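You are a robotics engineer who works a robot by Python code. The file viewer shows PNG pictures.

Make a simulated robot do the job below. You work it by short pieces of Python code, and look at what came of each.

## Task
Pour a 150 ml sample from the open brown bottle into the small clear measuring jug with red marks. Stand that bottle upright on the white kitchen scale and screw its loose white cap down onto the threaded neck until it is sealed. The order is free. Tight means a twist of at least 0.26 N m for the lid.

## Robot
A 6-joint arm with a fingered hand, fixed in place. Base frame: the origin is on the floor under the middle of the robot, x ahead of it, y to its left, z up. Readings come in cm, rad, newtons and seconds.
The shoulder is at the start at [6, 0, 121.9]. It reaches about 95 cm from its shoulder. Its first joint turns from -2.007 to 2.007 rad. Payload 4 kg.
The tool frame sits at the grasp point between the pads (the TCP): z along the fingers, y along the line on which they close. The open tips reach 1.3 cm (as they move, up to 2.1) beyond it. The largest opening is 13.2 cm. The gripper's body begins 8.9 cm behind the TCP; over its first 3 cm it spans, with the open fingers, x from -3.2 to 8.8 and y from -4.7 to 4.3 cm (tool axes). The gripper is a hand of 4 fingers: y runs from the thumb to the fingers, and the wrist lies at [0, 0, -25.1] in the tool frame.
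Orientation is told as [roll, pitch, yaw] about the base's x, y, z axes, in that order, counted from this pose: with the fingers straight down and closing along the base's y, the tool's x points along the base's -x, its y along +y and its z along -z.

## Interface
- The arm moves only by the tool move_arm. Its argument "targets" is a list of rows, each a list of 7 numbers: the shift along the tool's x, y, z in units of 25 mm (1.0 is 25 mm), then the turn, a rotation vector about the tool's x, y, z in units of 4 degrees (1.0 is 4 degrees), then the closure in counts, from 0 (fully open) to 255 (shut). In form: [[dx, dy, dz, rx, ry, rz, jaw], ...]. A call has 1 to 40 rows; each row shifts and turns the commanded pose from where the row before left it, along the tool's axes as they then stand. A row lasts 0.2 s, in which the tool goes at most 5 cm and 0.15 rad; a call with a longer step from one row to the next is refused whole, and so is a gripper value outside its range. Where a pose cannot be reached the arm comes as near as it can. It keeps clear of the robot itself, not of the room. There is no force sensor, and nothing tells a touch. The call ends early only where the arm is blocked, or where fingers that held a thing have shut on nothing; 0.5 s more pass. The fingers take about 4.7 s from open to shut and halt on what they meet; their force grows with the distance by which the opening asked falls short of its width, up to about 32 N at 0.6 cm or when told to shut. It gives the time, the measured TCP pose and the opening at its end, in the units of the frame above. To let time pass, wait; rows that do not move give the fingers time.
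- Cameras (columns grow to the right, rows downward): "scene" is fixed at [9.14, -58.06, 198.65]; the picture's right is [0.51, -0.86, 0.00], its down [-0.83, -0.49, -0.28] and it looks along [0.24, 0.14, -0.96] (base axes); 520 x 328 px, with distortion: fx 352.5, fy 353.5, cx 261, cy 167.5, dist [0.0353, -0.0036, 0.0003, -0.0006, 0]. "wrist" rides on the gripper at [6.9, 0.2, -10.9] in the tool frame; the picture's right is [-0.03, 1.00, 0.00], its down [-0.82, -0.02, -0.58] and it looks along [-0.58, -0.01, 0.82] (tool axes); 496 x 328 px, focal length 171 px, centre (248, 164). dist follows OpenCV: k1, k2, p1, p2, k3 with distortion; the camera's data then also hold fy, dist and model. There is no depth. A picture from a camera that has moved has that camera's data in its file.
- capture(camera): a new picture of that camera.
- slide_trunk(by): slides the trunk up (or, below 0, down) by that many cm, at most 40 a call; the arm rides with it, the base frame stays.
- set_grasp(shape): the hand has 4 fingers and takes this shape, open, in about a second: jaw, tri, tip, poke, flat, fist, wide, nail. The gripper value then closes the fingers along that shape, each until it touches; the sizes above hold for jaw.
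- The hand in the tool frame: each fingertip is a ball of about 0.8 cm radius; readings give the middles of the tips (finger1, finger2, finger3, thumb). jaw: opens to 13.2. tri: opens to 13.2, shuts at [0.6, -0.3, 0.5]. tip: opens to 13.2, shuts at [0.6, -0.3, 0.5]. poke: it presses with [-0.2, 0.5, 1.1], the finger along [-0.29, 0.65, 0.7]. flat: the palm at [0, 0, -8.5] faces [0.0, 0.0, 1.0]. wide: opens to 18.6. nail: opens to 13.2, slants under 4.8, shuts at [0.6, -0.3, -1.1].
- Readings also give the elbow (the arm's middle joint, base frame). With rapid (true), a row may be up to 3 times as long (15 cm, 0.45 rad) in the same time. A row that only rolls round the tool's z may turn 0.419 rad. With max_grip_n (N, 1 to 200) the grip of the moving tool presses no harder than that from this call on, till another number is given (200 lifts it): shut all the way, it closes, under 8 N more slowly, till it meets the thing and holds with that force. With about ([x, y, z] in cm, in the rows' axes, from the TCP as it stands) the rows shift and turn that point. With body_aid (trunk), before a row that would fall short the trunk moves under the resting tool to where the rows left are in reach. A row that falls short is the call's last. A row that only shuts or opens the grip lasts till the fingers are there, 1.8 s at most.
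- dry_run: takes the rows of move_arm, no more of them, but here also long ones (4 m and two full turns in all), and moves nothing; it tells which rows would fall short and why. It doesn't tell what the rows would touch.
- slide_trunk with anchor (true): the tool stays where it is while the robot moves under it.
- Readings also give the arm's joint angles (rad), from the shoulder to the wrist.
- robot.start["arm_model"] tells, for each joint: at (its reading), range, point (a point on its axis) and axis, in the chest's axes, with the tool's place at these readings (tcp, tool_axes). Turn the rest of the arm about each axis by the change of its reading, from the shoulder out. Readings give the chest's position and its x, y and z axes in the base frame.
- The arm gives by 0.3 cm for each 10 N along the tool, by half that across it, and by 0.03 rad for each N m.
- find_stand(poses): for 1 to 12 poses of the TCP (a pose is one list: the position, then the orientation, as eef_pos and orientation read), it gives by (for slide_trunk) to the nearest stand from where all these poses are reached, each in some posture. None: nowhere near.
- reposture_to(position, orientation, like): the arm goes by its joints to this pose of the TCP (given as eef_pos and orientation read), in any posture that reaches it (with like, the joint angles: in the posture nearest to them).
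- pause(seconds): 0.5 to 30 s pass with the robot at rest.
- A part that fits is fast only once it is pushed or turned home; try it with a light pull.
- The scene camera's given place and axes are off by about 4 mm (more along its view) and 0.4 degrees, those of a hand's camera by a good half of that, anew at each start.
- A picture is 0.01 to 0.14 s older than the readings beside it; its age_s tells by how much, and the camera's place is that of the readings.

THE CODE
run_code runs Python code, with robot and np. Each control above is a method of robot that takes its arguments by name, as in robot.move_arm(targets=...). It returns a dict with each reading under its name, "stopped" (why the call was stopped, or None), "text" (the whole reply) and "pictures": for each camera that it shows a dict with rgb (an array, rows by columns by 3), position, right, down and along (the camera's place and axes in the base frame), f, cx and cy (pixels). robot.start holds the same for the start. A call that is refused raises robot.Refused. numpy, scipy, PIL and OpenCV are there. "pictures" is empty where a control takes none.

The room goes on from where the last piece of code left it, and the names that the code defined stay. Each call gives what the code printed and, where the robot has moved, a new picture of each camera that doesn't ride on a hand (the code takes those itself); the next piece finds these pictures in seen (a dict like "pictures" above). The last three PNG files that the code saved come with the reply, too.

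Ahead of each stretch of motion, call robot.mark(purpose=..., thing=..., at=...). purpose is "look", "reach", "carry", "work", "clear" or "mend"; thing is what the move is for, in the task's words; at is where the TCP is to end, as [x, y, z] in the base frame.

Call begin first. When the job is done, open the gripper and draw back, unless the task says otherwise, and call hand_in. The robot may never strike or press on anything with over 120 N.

Request:
begin()

```text
The code runs in /workdir/runs/start0.
time: 0.0
eef_pos: [23.65, -34.38, 133.68]
orientation: [0.0, 0.001, 0.0]
width: 13.18
shape: jaw
fingertips: [[1.78, 7.41, 0.48], [-1.82, 7.44, 0.47], [-1.81, -7.43, 0.47], [1.84, -7.4, 0.55]]
joint angles: [1.094, 0.12, 0.0, 1.62, 0.0, 1.401, -2.665]
elbow: [9.9, -7.53, 160.11]
trunk travel left (down, up): [-92.6, 6.4]
chest position: [-0.09, 0.01, 121.86]
chest axes: [[1.0, 0.0, 0.0], [0.0, 1.0, 0.0], [0.0, 0.0, 1.0]]
at 0 s; pictures: scene
```

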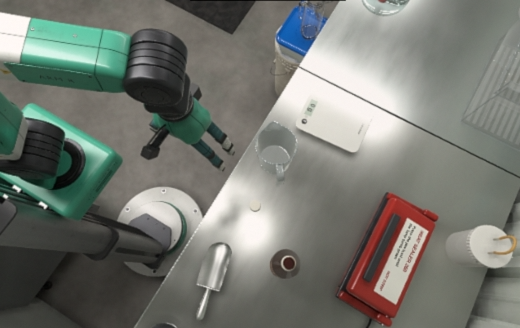

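```python
import json
from PIL import Image
print(robot.start.keys())
print({k:v for k,v in robot.start.items() if k not in('pictures',)})
s=robot.capture(camera='scene'); w=robot.capture(camera='wrist')
print(s['text']); 
for r in (s,w):
    for k,p in r['pictures'].items():
        print(k,{a:b for a,b in p.items() if a!='rgb'})
S=s['pictures']['scene'];W=w['pictures']['wrist']
Image.fromarray(S['rgb']).resize((1560,984),Image.LANCZOS).save('s.png')
Image.fromarray(W['rgb']).resize((1488,984),Image.LANCZOS).save('w.png')
```

```text
dict_keys(['stopped', 'text', 'time', 'eef_pos', 'orientation', 'width', 'shape', 'fingertips', 'joint angles', 'elbow', 'trunk travel left (down, up)', 'chest position', 'chest axes', 'pictures', 'arm_model'])
{'stopped': None, 'text': 'time: 0.0\neef_pos: [23.65, -34.38, 133.68]\norientation: [0.0, 0.001, 0.0]\nwidth: 13.18\nshape: jaw\nfingertips: [[1.78, 7.41, 0.48], [-1.82, 7.44, 0.47], [-1.81, -7.43, 0.47], [1.84, -7.4, 0.55]]\njoint angles: [1.094, 0.12, 0.0, 1.62, 0.0, 1.401, -2.665]\nelbow: [9.9, -7.53, 160.11]\ntrunk travel left (down, up): [-92.6, 6.4]\nchest position: [-0.09, 0.01, 121.86]\nchest axes: [[1.0, 0.0, 0.0], [0.0, 1.0, 0.0], [0.0, 0.0, 1.0]]', 'time': 0.0, 'eef_pos': [23.65, -34.38, 133.68], 'orientation': [0.0, 0.001, 0.0], 'width': 13.18, 'shape': 'jaw', 'fingertips': [[1.78, 7.41, 0.48], [-1.82, 7.44, 0.47], [-1.81, -7.43, 0.47], [1.84, -7.4, 0.55]], 'joint angles': [1.094, 0.12, 0.0, 1.62, 0.0, 1.401, -2.665], 'elbow': [9.9, -7.53, 160.11], 'trunk travel left (down, up)': [-92.6, 6.4], 'chest position': [-0.09, 0.01, 121.86], 'chest axes': [[1.0, 0.0, 0.0], [0.0, 1.0, 0.0], [0.0, 0.0, 1.0]], 'arm_model': {'at': [1.09519, 0.12043, 0.0, 1.61932, -0.00017, 1.40185, -2.66582], 'range': [[-1.95477, 1.95477], [-0.31416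, 2.70526], [0.0, 0.0], [0.03491, 2.56563], [-2.86234, 2.86234], [-2.00713, 2.00713], [-3.00197, 3.00197]], 'point': [[6.0, 0.0, -10.0], [6.0, 0.0, 0.0], [6.64, -1.25, 11.61], [9.84, -7.45, 38.25], [14.46, -16.43, 40.31], [23.67, -34.31, 36.88], [23.67, -34.31, 29.88]], 'axis': [[0.0, 0.0, -1.0], [0.889, 0.4579, 0.0], [0.0, 0.0, 0.0], [0.889, 0.4579, 0.0], [0.4514, -0.8763, -0.1681], [0.889, 0.4579, -0.0001], [-0.0001, 0.0, -1.0]], 'slides': [False, False, False, False, False, False, False], 'tcp': [23.67, -34.31, 11.75], 'tool_axes': [[-1.0, 0.0, 0.0001], [0.0, 1.0, 0.0], [-0.0001, 0.0, -1.0]]}}
taken
scene {'position': array([  9.14, -58.06, 198.65]), 'right': array([ 0.5083, -0.8612,  0.    ]), 'down': array([-0.8274, -0.4883, -0.2774]), 'along': array([ 0.2389,  0.141 , -0.9608]), 'f': 352.5, 'cx': 261.0, 'cy': 167.5, 'fy': 353.5, 'dist': array([ 0.0353, -0.0036,  0.0003, -0.0006,  0.    ]), 'model': 'radial', 'age_s': 0.042}
wrist {'position': array([ 16.87, -34.01, 144.55]), 'right': array([2.490e-02, 9.997e-01, 2.000e-04]), 'down': array([ 0.8167, -0.0205,  0.5767]), 'along': array([ 0.5765, -0.0143, -0.817 ]), 'f': 171.0, 'cx': 248.0, 'cy': 164.0, 'age_s': 0.044}
at 0 s; pictures: s.png, w.png
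```

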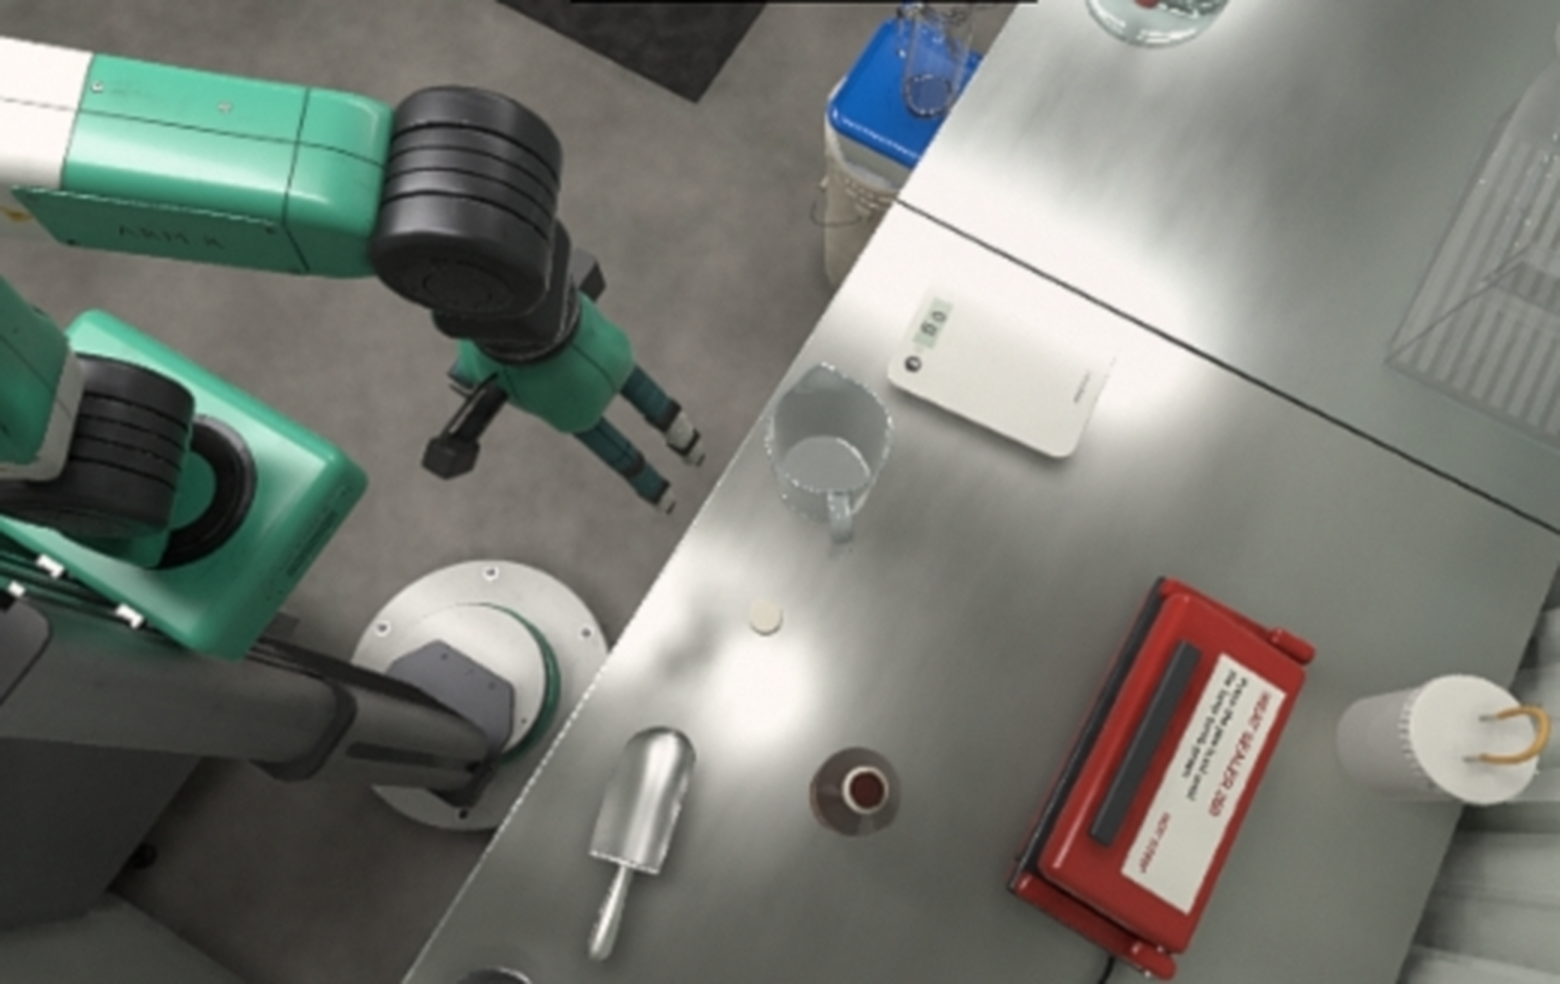

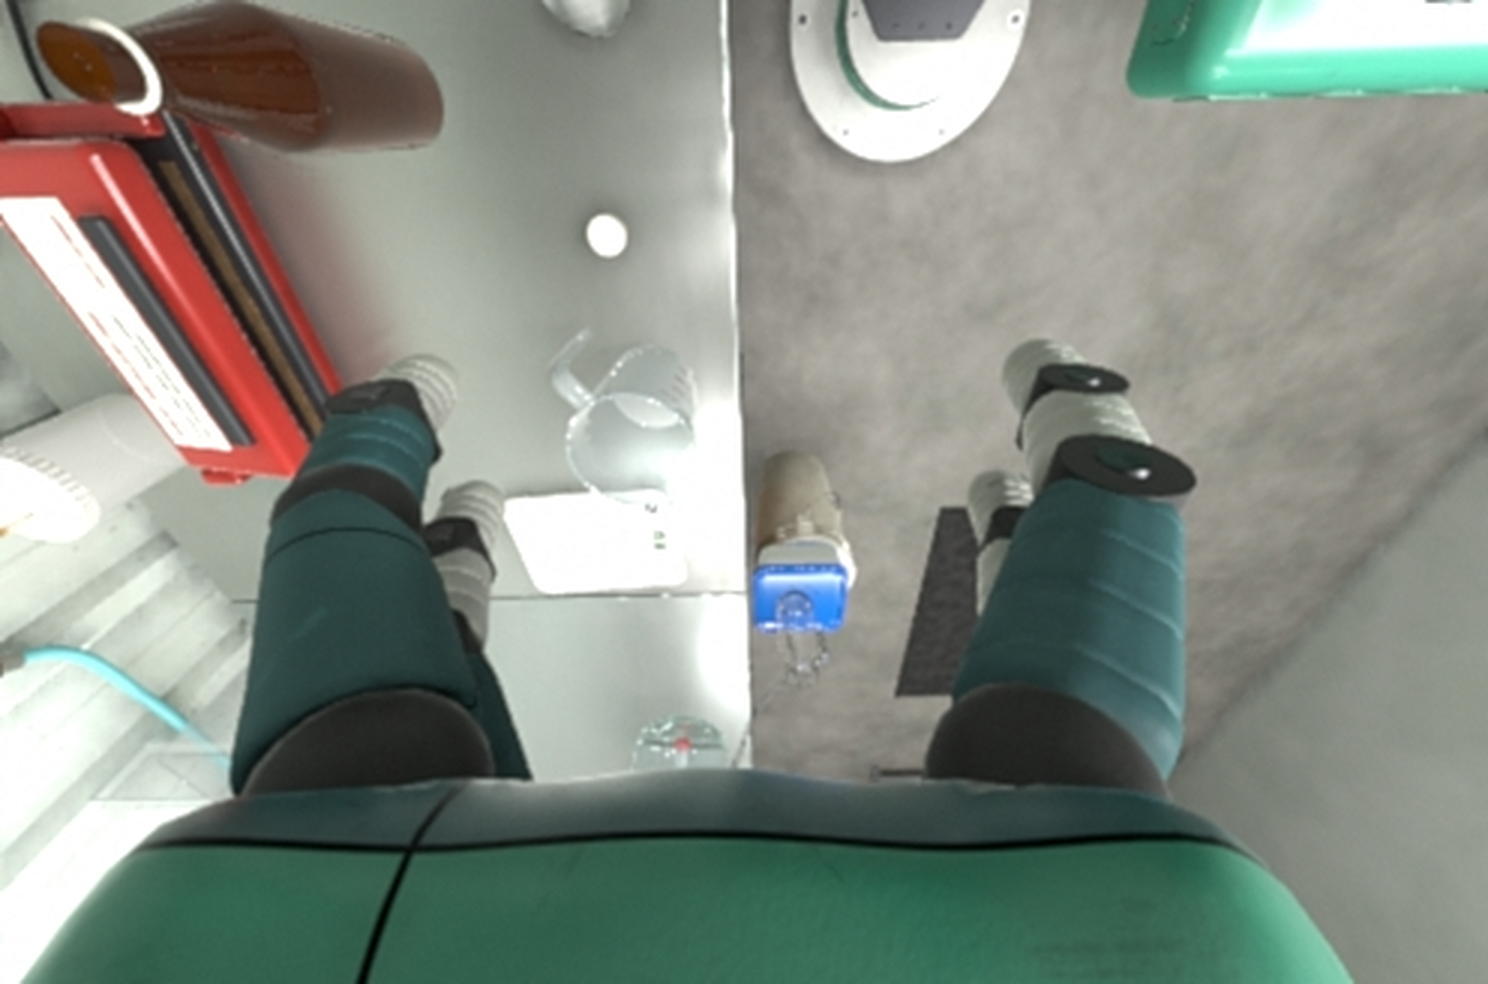

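```python
import cv2
from scipy.spatial.transform import Rotation as Rot
from PIL import ImageDraw
def ray(P,u,v):
    fx=P['f'];fy=P.get('fy',fx)
    if 'dist' in P:
        K=np.array([[fx,0,P['cx']],[0,fy,P['cy']],[0,0,1.]])
        x,y=cv2.undistortPoints(np.array([[[u,v]]],float),K,np.array(P['dist'],float))[0,0]
    else: x=(u-P['cx'])/fx;y=(v-P['cy'])/fy
    d=np.array(P['along'])+x*np.array(P['right'])+y*np.array(P['down'])
    return np.array(P['position'],float),d/np.linalg.norm(d)
def proj(P,X):
    X=np.atleast_2d(np.array(X,float))-np.array(P['position'])
    z=X@np.array(P['along']);x=X@np.array(P['right'])/z;y=X@np.array(P['down'])/z
    if 'dist' in P:
        k1,k2,p1,p2,k3=P['dist'];r2=x*x+y*y;m=1+k1*r2+k2*r2**2+k3*r2**3
        x,y=x*m+2*p1*x*y+p2*(r2+2*x*x),y*m+p1*(r2+2*y*y)+2*p2*x*y
    return np.stack([P['cx']+P['f']*x,P['cy']+P.get('fy',P['f'])*y],1)
def onz(P,u,v,z):
    o,d=ray(P,u,v);return o+d*(z-o[2])/d[2]
def tri(obs):
    A=np.zeros((3,3));b=np.zeros(3);R=[]
    for P,u,v in obs:
        o,d=ray(P,u,v);M=np.eye(3)-np.outer(d,d);A+=M;b+=M@o;R.append((o,M))
    X=np.linalg.solve(A,b)
    return X.round(2),[round(float(np.linalg.norm(M@(X-o))),2) for o,M in R]
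def crop(P,u0,v0,u1,v1,name,k=None,pts=None,lines=None,gamma=1,grid=10):
    k=k or int(min(1200/(u1-u0),1000/(v1-v0)))
    a=P['rgb'][v0:v1,u0:u1]
    if gamma!=1: a=(255*(a/255.)**gamma)
    im=Image.fromarray(np.clip(a,0,255).astype(np.uint8)).resize(((u1-u0)*k,(v1-v0)*k),Image.BICUBIC)
    d=ImageDraw.Draw(im)
    T=lambda p:((p[0]-u0+.5)*k,(p[1]-v0+.5)*k)
    for u in range(-(-u0//grid)*grid,u1,grid):
        x=T((u,0))[0];d.line([(x,0),(x,8)],fill='yellow');d.text((x+2,8),str(u),fill='blue')
    for v in range(-(-v0//grid)*grid,v1,grid):
        y=T((0,v))[1];d.line([(0,y),(8,y)],fill='yellow');d.text((10,y-4),str(v),fill='blue')
    if pts is not None:
        for p in pts:
            x,y=T(p);d.ellipse([x-1.5,y-1.5,x+1.5,y+1.5],fill='magenta')
    if lines is not None:
        for L in lines: d.line([T(p) for p in L],fill='cyan')
    im.save(name);return im
def avg(cam,n=8):
    ps=[robot.capture(camera=cam)['pictures'][cam] for i in range(n)]
    P=dict(ps[-1]);P['rgb']=np.mean([p['rgb'].astype(float) for p in ps],0);return P
S0=avg('scene');W0=avg('wrist')
crop(S0,235,80,385,225,'a.png')
crop(S0,255,235,315,295,'b.png')
crop(W0,0,0,250,210,'c.png')
```

```text
at 0 s; pictures: a.png, b.png, c.png
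```

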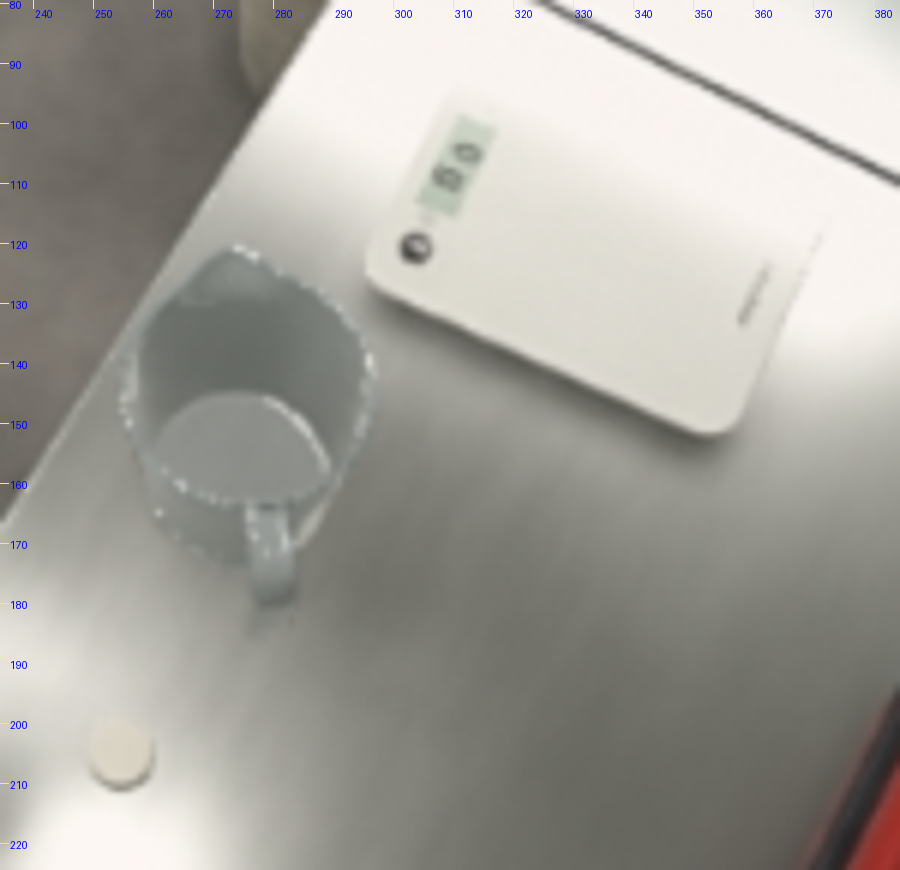

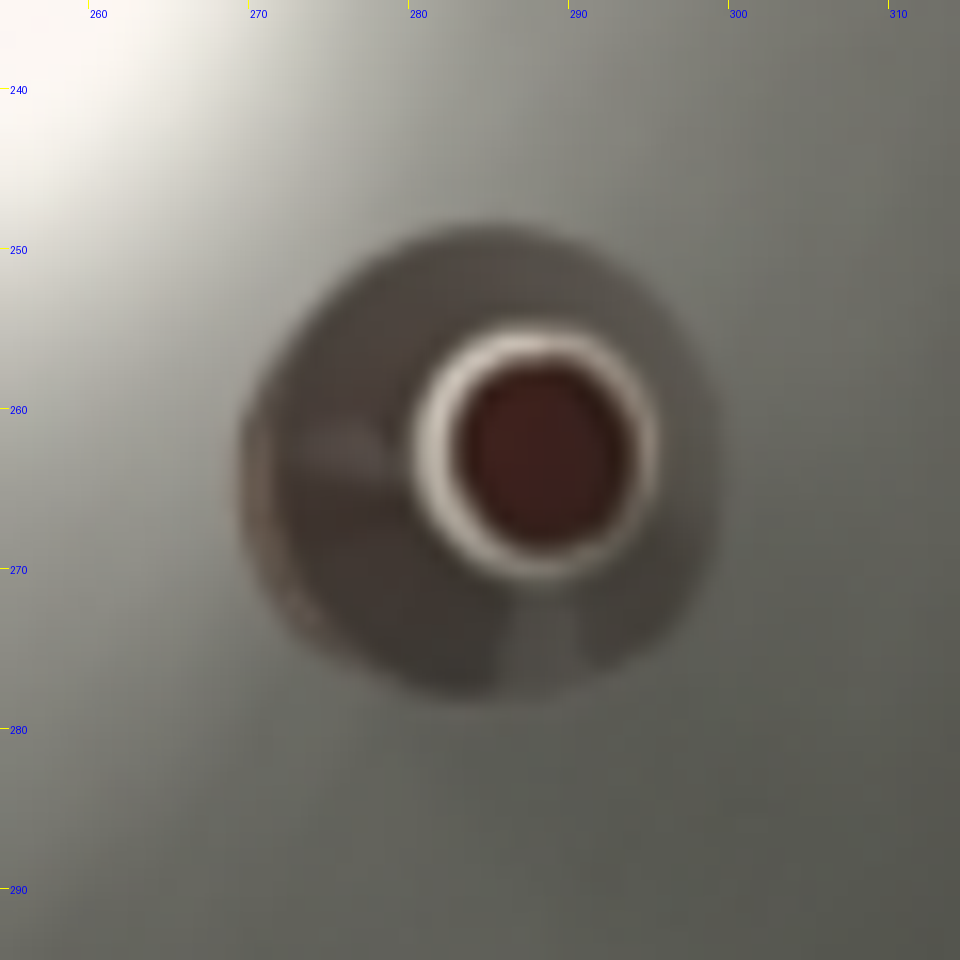

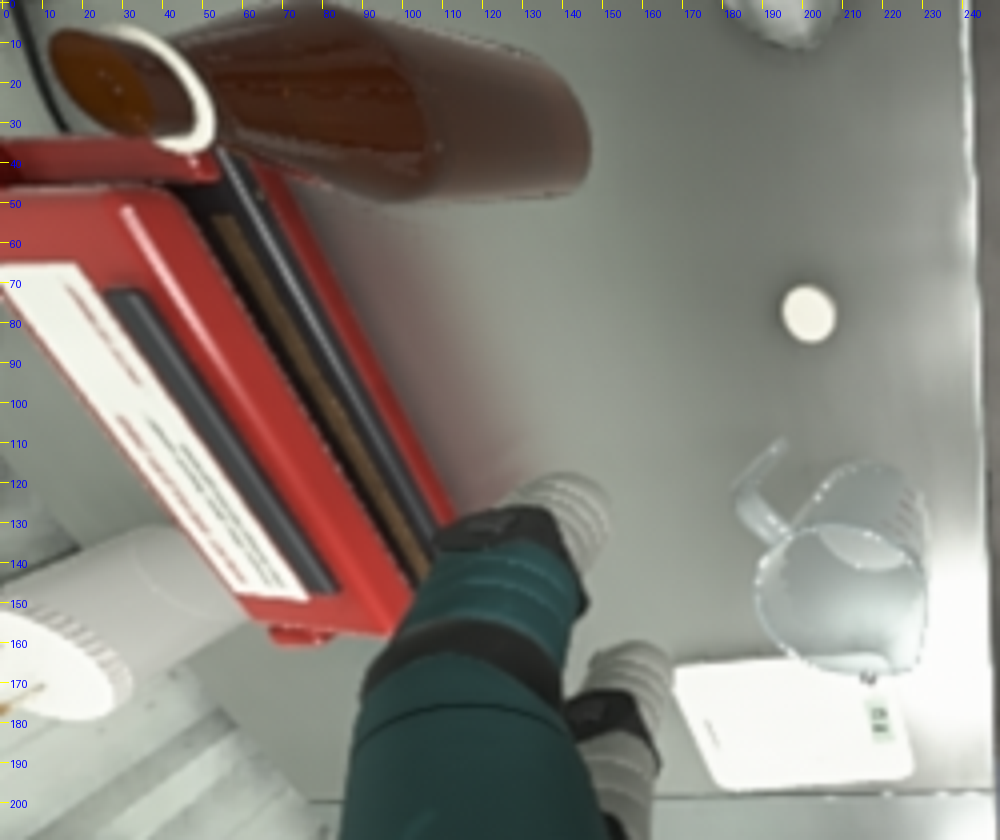

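```python
print('cap',tri([(S0,254.7,205.2),(W0,201.7,77.8)]))
print('btn',tri([(S0,303.7,120.7),(W0,216.4,169)]))
print('disp',tri([(S0,310.5,107),(W0,219.2,179.5)]))
print('mouth',tri([(S0,288.5,262.8),(W0,24.5,20)]))
print('jug rim',tri([(S0,275.5,143.5),(W0,209.5,149)]))
print('jug bottom',tri([(S0,274,159),(W0,216.5,128)]))
print('spout',tri([(S0,274.5,121),(W0,227.5,167)]))
crop(W0,170,60,250,205,'a.png',gamma=2)
crop(W0,0,0,160,60,'b.png',gamma=0.7)
```

```text
cap (array([ 24.29, -46.89,  92.61]), [0.01, 0.01])
btn (array([ 55.71, -46.71,  92.9 ]), [0.38, 0.38])
disp (array([ 61.22, -46.32,  92.57]), [0.43, 0.43])
mouth (array([ 13.66, -62.65, 115.92]), [0.05, 0.05])
jug rim (array([ 39.98, -44.57, 105.28]), [0.51, 0.51])
jug bottom (array([ 39.69, -44.73,  92.08]), [0.46, 0.46])
spout (array([ 46.48, -40.61, 104.19]), [0.22, 0.22])
at 0 s; pictures: a.png, b.png
```

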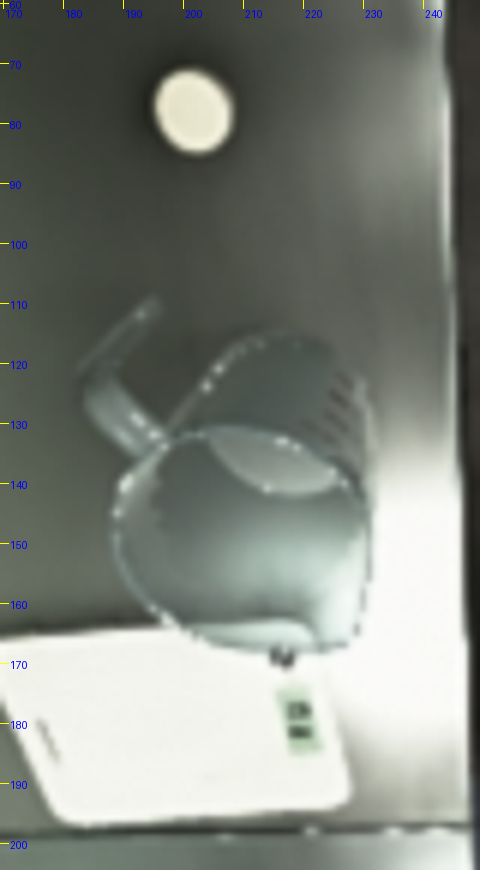

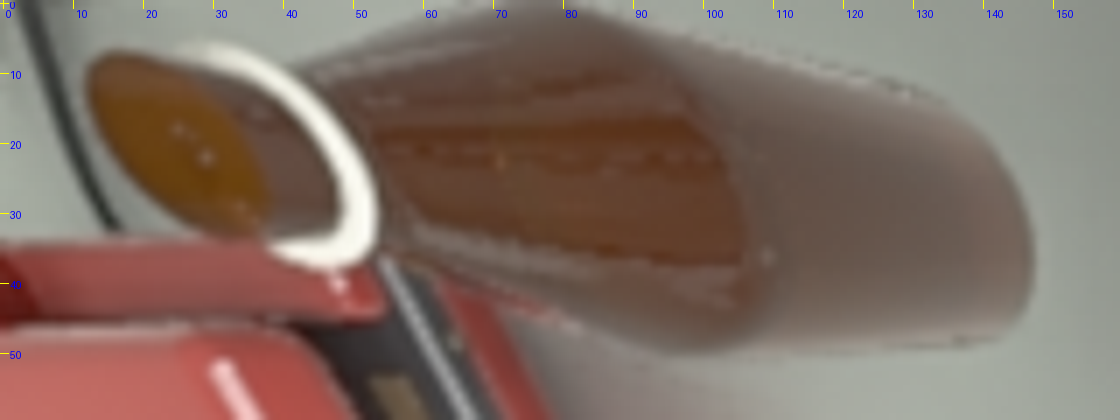

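```python
from scipy.optimize import least_squares
def circ(c,r,z,n=60):
    t=np.linspace(0,2*np.pi,n);return np.stack([c[0]+r*np.cos(t),c[1]+r*np.sin(t),np.full(n,z)],1)
for z in (115.9,):
    print('mouth W',[onz(W0,u,v,z)[:2].round(2) for u,v in [(11.5,12),(16,6.5),(24,9),(34,19),(38,29),(33,33.5),(24,30),(15,21)]])
    print('mouth S',[onz(S0,u,v,z)[:2].round(2) for u,v in [(282.5,262.5),(294.5,262.8),(288.3,256.6),(288.5,269.2)]])
# side tangents -> radius
def axdist(P,u,v,c):
    o,d=ray(P,u,v);t=((np.array(c)-o[:2])@d[:2])/(d[:2]@d[:2]);X=o+t*d
    return round(float(np.cross(d[:2]/np.linalg.norm(d[:2]),X[:2]-c)),2),round(X[2],1)
cB=np.array([13.66,-62.65])
for uv in [(90,3.3),(110,8),(130,13),(105,49.8),(125,49.3),(140,48.3),(43,9),(55,4.8),(68,0.5),(56,37.5),(75,44),(92,49)]:
    print(uv,axdist(W0,*uv,cB))
for nm,uv,z in [('scale c1',(294,127),93),('scale c2',(356,154),93),('scale c3',(373,113),93),('scale c4',(311,91),93),('sealer1',(336,295),91),('sealer2',(387,192),94),('sealer3',(437,217),98),('dark',(165,324),91),('dark hi',(165,324),103),('scoop',(222,243),92),('scoop2',(199,319),92),('edge1',(135,327),91),('edge2',(298,66),91),('handle',(279,180),102)]:
    print(nm,onz(S0,*uv,z).round(1))
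for uv in [(166,165),(179,197),(229,193),(220,163)]: print(onz(W0,*uv,93).round(1))
print('seam/edge',tri([(S0,298,66.3),(W0,248.5,197.5)]))
print('scoop tip',tri([(S0,224,243.5),(W0,199,11.5)]))
print('sealer label corner',tri([(S0,408,218.3),(W0,76,149.3)]),tri([(S0,374.5,290.5),(W0,18.5,65.5)]))
L=[circ(cB,1.45,115.9),circ(cB,1.85,114.3),circ(cB,3.9,104),circ(cB,3.9,91)]
crop(W0,0,0,160,60,'b.png',gamma=0.7,lines=[proj(W0,l) for l in L])
crop(S0,255,235,315,295,'a.png',lines=[proj(S0,l) for l in L],k=10)
crop(S0,130,230,250,328,'c.png',k=8)
```

```text
mouth W [array([ 12.91, -63.71]), array([ 12.42, -62.73]), array([ 12.67, -61.92]), array([ 13.64, -61.38]), array([ 14.64, -61.61]), array([ 15.09, -62.62]), array([ 14.7 , -63.53]), array([ 13.77, -63.98])]
mouth S [array([ 12.99, -61.44]), array([ 14.31, -63.81]), array([ 14.78, -61.94]), array([ 12.42, -63.31])]
(90, 3.3) (-3.37, np.float64(103.3))
(110, 8) (-3.43, np.float64(97.9))
(130, 13) (-3.45, np.float64(90.7))
(105, 49.8) (3.56, np.float64(103.5))
(125, 49.3) (3.64, np.float64(96.7))
(140, 48.3) (3.58, np.float64(89.9))
(43, 9) (-1.42, np.float64(112.7))
(55, 4.8) (-2.15, np.float64(110.5))
(68, 0.5) (-3.03, np.float64(108.0))
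(56, 37.5) (1.79, np.float64(112.7))
(75, 44) (2.59, np.float64(109.9))
(92, 49) (3.35, np.float64(106.8))
scale c1 [ 52.5 -44.8  93. ]
scale c2 [ 54.4 -66.1  93. ]
scale c3 [ 69.8 -64.6  93. ]
scale c4 [ 66.6 -43.5  93. ]
sealer1 [ 14.2 -80.   91. ]
sealer2 [ 47.9 -79.3  94. ]
sealer3 [ 47.  -93.6  98. ]
dark [-16.8 -42.2  91. ]
dark hi [-13.9 -44.  103. ]
scoop [  9.8 -44.3  92. ]
scoop2 [-10.8 -49.8  92. ]
edge1 [-21.6 -35.5  91. ]
edge2 [ 73.8 -34.8  91. ]
handle [ 32.6 -50.1 102. ]
[ 52.9 -65.3  93. ]
[ 69.8 -64.8  93. ]
[ 67.9 -43.2  93. ]
[ 52.5 -45.2  93. ]
seam/edge (array([ 73.84, -34.96,  90.35]), [0.3, 0.3])
scoop tip (array([ 10.31, -44.99,  92.23]), [0.33, 0.33])
sealer label corner (array([ 41.68, -86.23, 100.1 ]), [0.12, 0.12]) (array([ 19.83, -86.4 ,  99.77]), [0.13, 0.13])
at 0 s; pictures: b.png, a.png, c.png
```

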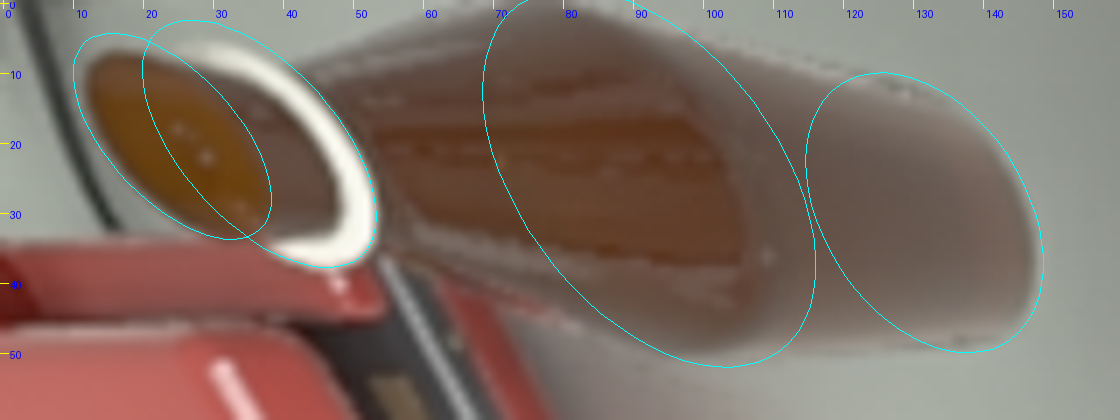

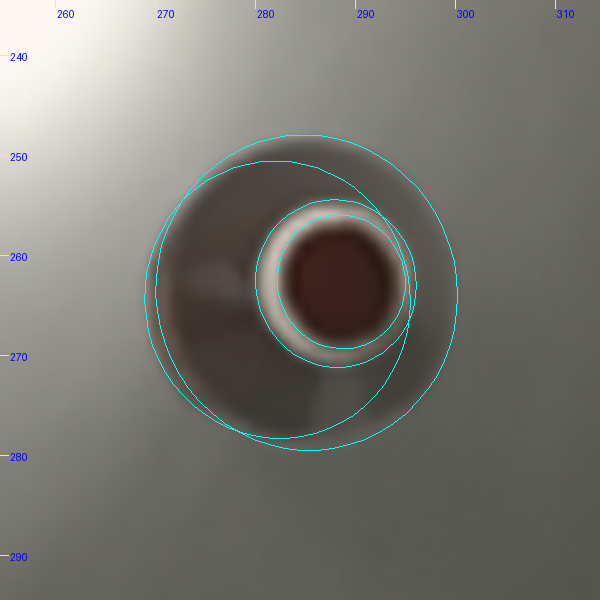

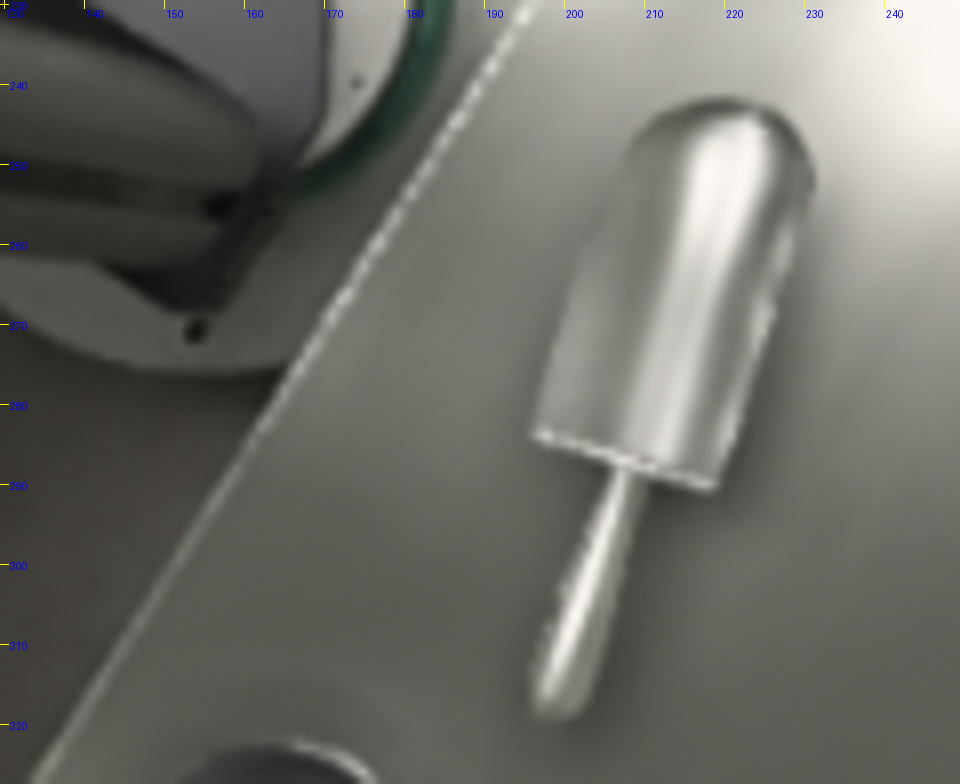

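```python
from scipy.spatial.transform import Slerp
from scipy.interpolate import CubicSpline, PchipInterpolator
AM=robot.start['arm_model'];q0=np.array(AM['at']);PT=np.array(AM['point']);AX=np.array(AM['axis']);RG=np.array(AM['range'])
R0=np.diag([-1.,1,-1])
def rv(v): return Rot.from_rotvec(np.array(v,float)).as_matrix()
def lg(R): return Rot.from_matrix(R).as_rotvec()
def o2R(o): return Rot.from_euler('xyz',o).as_matrix()@R0
def R2o(R): return Rot.from_matrix(R@R0.T).as_euler('xyz')
CH=np.array([0,0,121.9])
def fk(q,ch=None,full=False):
    ch=CH if ch is None else ch
    R=np.eye(3);t=np.zeros(3);pts=[]
    for i in range(7):
        pts.append(R@PT[i]+t+ch)
        if i==2: continue
        Ri=rv(AX[i]/np.linalg.norm(AX[i])*(q[i]-q0[i]));ti=PT[i]-Ri@PT[i]
        t=R@ti+t;R=R@Ri
    p=R@np.array(AM['tcp'])+t+ch;RR=R@R0
    return (p,RR,np.array(pts)) if full else (p,RR)
IDX=[0,1,3,4,5,6]
def ik(p,R,qs,ch=None):
    def f(x):
        q=np.zeros(7);q[IDX]=x;pp,RR=fk(q,ch);return np.r_[pp-p,20*lg(RR@R.T)]
    s=least_squares(f,np.array(qs)[IDX],method='lm');q=np.zeros(7);q[IDX]=s.x
    return q,np.linalg.norm(s.fun)
D=np.pi/180;UP=np.array([0,0,1.])
def side(yaw,tilt=0):
    h=np.array([np.cos(yaw*D),np.sin(yaw*D),0]);z=h*np.cos(tilt*D)-UP*np.sin(tilt*D);x=UP*np.cos(tilt*D)+h*np.sin(tilt*D)
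    return np.stack([x,np.cross(z,x),z],1)
def check(path,qs,ch=None,every=3):
    q=np.array(qs);out=[]
    for i,(p,R) in enumerate(path):
        qn,e=ik(p,R,q,ch);dq=np.abs(qn-q).max();q=qn
        m=np.minimum(q-RG[:,0],RG[:,1]-q)[IDX].min()
        if i%every==0 or i==len(path)-1 or e>.05 or m<.03:
            pts=fk(q,ch,True)[2]
            print(i,p.round(1),q[IDX].round(2),'err%.2f marg%.2f dq%.2f'%(e,m,dq),'wr',pts[5].round(0),'el',pts[3].round(0))
    return q
def retime(fn,vp=3.5,vr=0.125,ramp=3,N=400,nmin=2):
    s=np.linspace(0,1,N);P=[fn(u) for u in s]
    c=np.r_[0,np.cumsum([max(np.linalg.norm(P[i+1][0]-P[i][0])/vp,np.linalg.norm(lg(P[i][1].T@P[i+1][1]))/vr,1e-9) for i in range(N-1)])]
    n=nmin
    while True:
        w=np.array([min(1,(i+.7)/ramp,(n-i-.3)/ramp) for i in range(n)])
        if w.sum()>=c[-1]: break
        n+=1
    return [fn(u) for u in np.interp(np.cumsum(w)/w.sum()*c[-1],c,s)]
def bez(pts,u):
    pts=[np.array(p,float) for p in pts]
    while len(pts)>1: pts=[(1-u)*a+u*b for a,b in zip(pts[:-1],pts[1:])]
    return pts[0]
def sl(Ra,Rb,u): return Ra@rv(lg(Ra.T@Rb)*u)
def sm(u,a=0,b=1):
    u=np.clip((u-a)/(b-a),0,1);return u*u*(3-2*u)
cmd=[np.array([23.67,-34.33,133.66]),R0.copy()]
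def rows_of(path,jaw,start=None):
    p,R=start or cmd;rows=[]
    J=np.broadcast_to(jaw,(len(path),))
    for (pn,Rn),j in zip(path,J):
        rows.append([*map(float,R.T@(pn-p)/2.5),*map(float,lg(R.T@Rn)/(4*D)),float(j)]);p,R=pn,Rn
    return rows
last=robot.start
def show(r):
    R=o2R(r['orientation'])
    print('t',r['time'],'stop',r['stopped'],'pos',r['eef_pos'],'dpos',(np.array(r['eef_pos'])-cmd[0]).round(2),'drot(deg,base)',(lg(R@cmd[1].T)/D).round(2),'w',r['width'],'\n tips',r['fingertips'],'\n q',r['joint angles'],'chest',r['chest position'])
def go(path,jaw,quiet=False,**kw):
    global last
    rows=rows_of(path,jaw)
    for i in range(0,len(rows),40):
        r=robot.move_arm(targets=rows[i:i+40],**kw);last=r
        k=min(i+40,len(rows))-1;cmd[0],cmd[1]=path[k][0].copy(),path[k][1].copy()
        if r['stopped']: print(r['text']);break
    if not quiet: show(r)
    return r
# wrist camera in tool frame
Rs=o2R(robot.start['orientation']);CAMp=Rs.T@(W0['position']-np.array(robot.start['eef_pos']));CAMR=Rs.T@np.stack([W0['right'],W0['down'],W0['along']],1)
def vcam(p,R):
    M=R@CAMR;return dict(position=p+R@CAMp,right=M[:,0],down=M[:,1],along=M[:,2],f=171.,cx=248.,cy=164.)
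print('vertical hand over scale:',robot.find_stand(poses=[[61,-55,118,0,0,0]])['text'])
print('near corner:',robot.find_stand(poses=[[58,-53,118,0,0,0]])['text'])
for yaw in (-105,-115):
    Rg=side(yaw);pg=np.array([*cB,103.])
    h=Rg[:,2]
    fn=lambda u:(bez([cmd[0],[20,-50,125],pg-h*8+UP*5],u),sl(cmd[1],side(yaw,8),u))
    path=retime(fn);print(yaw,len(path));qg=check(path+[(pg,Rg)],q0)
```

```text
vertical hand over scale: by: None
near corner: by: None
-105 18
0 [ 23.6 -34.8 133.4] [ 1.09  0.13  1.62 -0.02  1.39 -2.67] err0.00 marg0.33 dq0.02 wr [ 24. -34. 159.] el [ 10.  -8. 160.]
3 [ 22.4 -39.5 130.4] [ 1.03  0.19  1.66 -0.28  1.24 -2.7 ] err0.00 marg0.30 dq0.11 wr [ 27. -35. 155.] el [ 12.  -9. 159.]
6 [ 20.9 -44.5 126.1] [ 0.97  0.26  1.81 -0.65  1.02 -2.61] err0.00 marg0.39 dq0.14 wr [ 30. -34. 147.] el [ 14. -11. 159.]
9 [ 19.3 -48.6 121.2] [ 0.94  0.36  2.02 -1.2   0.85 -2.27] err0.00 marg0.55 dq0.21 wr [ 30. -33. 138.] el [ 16. -14. 157.]
12 [ 17.7 -51.9 115.7] [ 0.97  0.56  2.2  -1.87  0.97 -1.78] err0.00 marg0.37 dq0.21 wr [ 28. -32. 127.] el [ 19. -20. 153.]
15 [ 16.2 -54.4 109.7] [ 1.05  0.85  2.29 -2.31  1.36 -1.53] err0.00 marg0.28 dq0.14 wr [ 24. -31. 115.] el [ 22. -28. 145.]
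18 [ 13.7 -62.6 103. ] [ 1.22  1.19  1.97 -2.53  1.58 -1.56] err0.00 marg0.34 dq0.32 wr [ 20. -38. 103.] el [ 19. -35. 133.]
-115 17
0 [ 23.6 -34.8 133.4] [ 1.09  0.13  1.62 -0.02  1.39 -2.67] err0.00 marg0.33 dq0.02 wr [ 24. -35. 158.] el [ 10.  -8. 160.]
3 [ 22.3 -39.8 130.1] [ 1.02  0.21  1.64 -0.29  1.27 -2.68] err0.00 marg0.32 dq0.11 wr [ 28. -36. 154.] el [ 12. -10. 159.]
6 [ 20.9 -45.1 125.5] [ 0.96  0.31  1.77 -0.68  1.07 -2.57] err0.00 marg0.43 dq0.14 wr [ 31. -36. 146.] el [ 15. -13. 158.]
9 [ 19.5 -49.5 120.2] [ 0.92  0.45  1.95 -1.19  0.96 -2.25] err0.00 marg0.62 dq0.19 wr [ 32. -35. 136.] el [ 18. -16. 155.]
12 [ 18.2 -53.  114.1] [ 0.93  0.67  2.09 -1.76  1.08 -1.83] err0.00 marg0.47 dq0.18 wr [ 31. -33. 124.] el [ 22. -22. 150.]
15 [ 17.1 -55.2 108.5] [ 0.98  0.93  2.13 -2.09  1.37 -1.63] err0.00 marg0.43 dq0.08 wr [ 28. -33. 113.] el [ 25. -28. 142.]
17 [ 13.7 -62.6 103. ] [ 1.14  1.2   1.86 -2.27  1.52 -1.63] err0.00 marg0.49 dq0.27 wr [ 24. -40. 103.] el [ 22. -34. 133.]
at 0 s; pictures: scene
```

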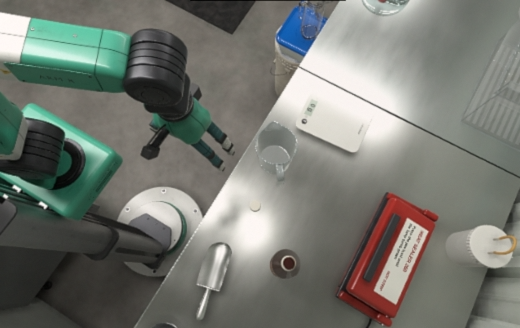

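```python
# jug rim fit
rs=[(255.3,146),(256,150),(264.5,160.3),(270,162.7),(276,163.3),(287,160),(294,151),(296,140),(293,133),(287,127.5),(257.5,136)]
rw=[(188.3,149),(190.3,140),(196,133.5),(204,130.7),(216.5,133),(226.5,139.5),(231,148),(196,162.5),(204,166.3),(190.5,156.5)]
def f(x):
    return [np.linalg.norm(onz(P,u,v,x[2])[:2]-x[:2])-x[3] for P,L in((S0,rs),(W0,rw)) for u,v in L]
s=least_squares(f,[40,-44.6,105,5.3]);print(s.x.round(2),s.fun.round(2))
cJ=np.array([40.0,-44.6])
def pourpose(th,lip,phi=-27,psi=38,Lm=13.0,zc=-0.5):
    d=np.array([np.cos(phi*D),np.sin(phi*D),0]);h=np.array([d[1],-d[0],0])
    a=UP*np.cos(th*D)+d*np.sin(th*D);dn=d*np.cos(th*D)-UP*np.sin(th*D)
    z=h*np.cos(psi*D)+dn*np.sin(psi*D);R=np.stack([a,np.cross(z,a),z],1)
    return np.array(lip)-1.3*dn-Lm*a-zc*z,R
ims=[]
for phi,psi in((-27,25),(-27,38),(-27,50)):
  d=np.array([np.cos(phi*D),np.sin(phi*D),0]);lip=np.array([*cJ,107.5])-2*d
  print(phi,psi);check([pourpose(t,lip+UP*max(0,60-t)*.2-d*max(0,60-t)*.12,phi,psi) for t in (20,40,60,75,90)],qg,every=1)
  row=[]
  for th in (65,80):
    p,R=pourpose(th,lip,phi,psi);V=vcam(p,R)
    im=Image.new('RGB',(496,328),'gray');dr=ImageDraw.Draw(im)
    for r,z,c in((4.4,91.5,'white'),(4.55,93.8,'blue'),(5.3,105,'white')):
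        dr.line([tuple(x) for x in proj(V,circ(cJ,r,z))],fill=c)
    for z in np.arange(93,103,1.5):
        r=4.4+(z-91.5)/15;u,v=proj(V,[cJ[0]-.52*r,cJ[1]+.85*r,z])[0];dr.ellipse([u-2,v-2,u+2,v+2],fill='red')
    for x,r in((-12,3.55),(-4,3.55),(0,3.55),(3.3,3.55),(7,2.4),(10.5,1.3)):
        t=np.linspace(0,6.3,40);X=p+(R@np.stack([np.full(40,x),r*np.cos(t),-.5+r*np.sin(t)])).T
        dr.line([tuple(x) for x in proj(V,X)],fill='brown')
    row.append(np.array(im))
  ims.append(np.hstack(row))
Image.fromarray(np.vstack(ims)).save('a.png')
```

```text
[ 40.23 -44.53 105.42   5.76] [ 0.    0.03 -0.11 -0.15 -0.23 -0.26 -0.33  0.09  0.22  0.26 -0.05  0.11
  0.15  0.32  0.34  0.05 -0.01 -0.18 -0.03 -0.34  0.12]
-27 25
0 [ 28.9 -39.4 103.7] [ 0.54  1.09  2.44 -2.07  1.61 -1.54] err0.00 marg0.13 dq0.60 wr [ 30. -15. 107.] el [ 37. -19. 136.]
1 [ 27.7 -38.8 102.2] [ 0.54  1.04  2.45 -2.05  1.44 -1.91] err0.00 marg0.12 dq0.36 wr [ 31. -15. 109.] el [ 36. -18. 139.]
2 [ 27.5 -38.7 101.9] [ 0.53  0.96  2.39 -1.93  1.26 -2.37] err0.00 marg0.17 dq0.46 wr [ 33. -16. 111.] el [ 35. -17. 141.]
3 [ 26.6 -38.3 105.2] [ 0.53  0.82  2.38 -1.78  1.16 -2.79] err0.00 marg0.19 dq0.42 wr [ 34. -17. 115.] el [ 33. -16. 146.]
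4 [ 26.4 -38.2 108.6] [ 0.53  0.72  2.31 -1.58  1.13 -3.26] err0.00 marg-0.26 dq0.47 wr [ 37. -18. 119.] el [ 31. -14. 149.]
-27 38
0 [ 29.  -39.4 103.6] [ 0.67  1.09  2.58 -2.41  1.76 -1.5 ] err0.00 marg-0.02 dq0.72 wr [ 25. -15. 109.] el [ 34. -23. 137.]
1 [ 27.8 -38.8 102.2] [ 0.66  0.96  2.59 -2.38  1.45 -1.85] err0.00 marg-0.02 dq0.36 wr [ 26. -16. 112.] el [ 33. -21. 141.]
2 [ 27.6 -38.7 101.9] [ 0.64  0.83  2.5  -2.2   1.11 -2.33] err0.00 marg0.07 dq0.48 wr [ 30. -18. 115.] el [ 31. -19. 145.]
3 [ 26.6 -38.2 105.1] [ 0.62  0.68  2.43 -1.9   0.92 -2.85] err0.00 marg0.14 dq0.52 wr [ 32. -19. 120.] el [ 28. -16. 150.]
4 [ 26.5 -38.1 108.5] [ 0.61  0.59  2.3  -1.51  0.9  -3.46] err0.00 marg-0.46 dq0.61 wr [ 35. -20. 124.] el [ 26. -14. 152.]
-27 50
0 [ 29.1 -39.4 103.6] [ 0.87  1.08  2.67 -2.8   1.88 -1.6 ] err0.00 marg-0.10 dq0.81 wr [ 20. -17. 110.] el [ 29. -28. 137.]
1 [ 27.9 -38.8 102.1] [ 0.83  0.89  2.67 -2.73  1.44 -1.88] err0.00 marg-0.10 dq0.45 wr [ 22. -18. 115.] el [ 28. -24. 143.]
2 [ 27.6 -38.7 101.8] [ 0.77  0.72  2.55 -2.48  0.94 -2.31] err0.00 marg0.02 dq0.50 wr [ 26. -20. 118.] el [ 26. -20. 149.]
3 [ 26.7 -38.2 105. ] [ 0.74  0.57  2.44 -1.99  0.67 -2.94] err0.00 marg0.07 dq0.63 wr [ 30. -22. 124.] el [ 24. -16. 153.]
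4 [ 26.5 -38.1 108.4] [ 0.71  0.5   2.26 -1.35  0.7  -3.73] err0.00 marg-0.73 dq0.79 wr [ 34. -24. 128.] el [ 23. -14. 154.]
at 0 s; pictures: a.png
```

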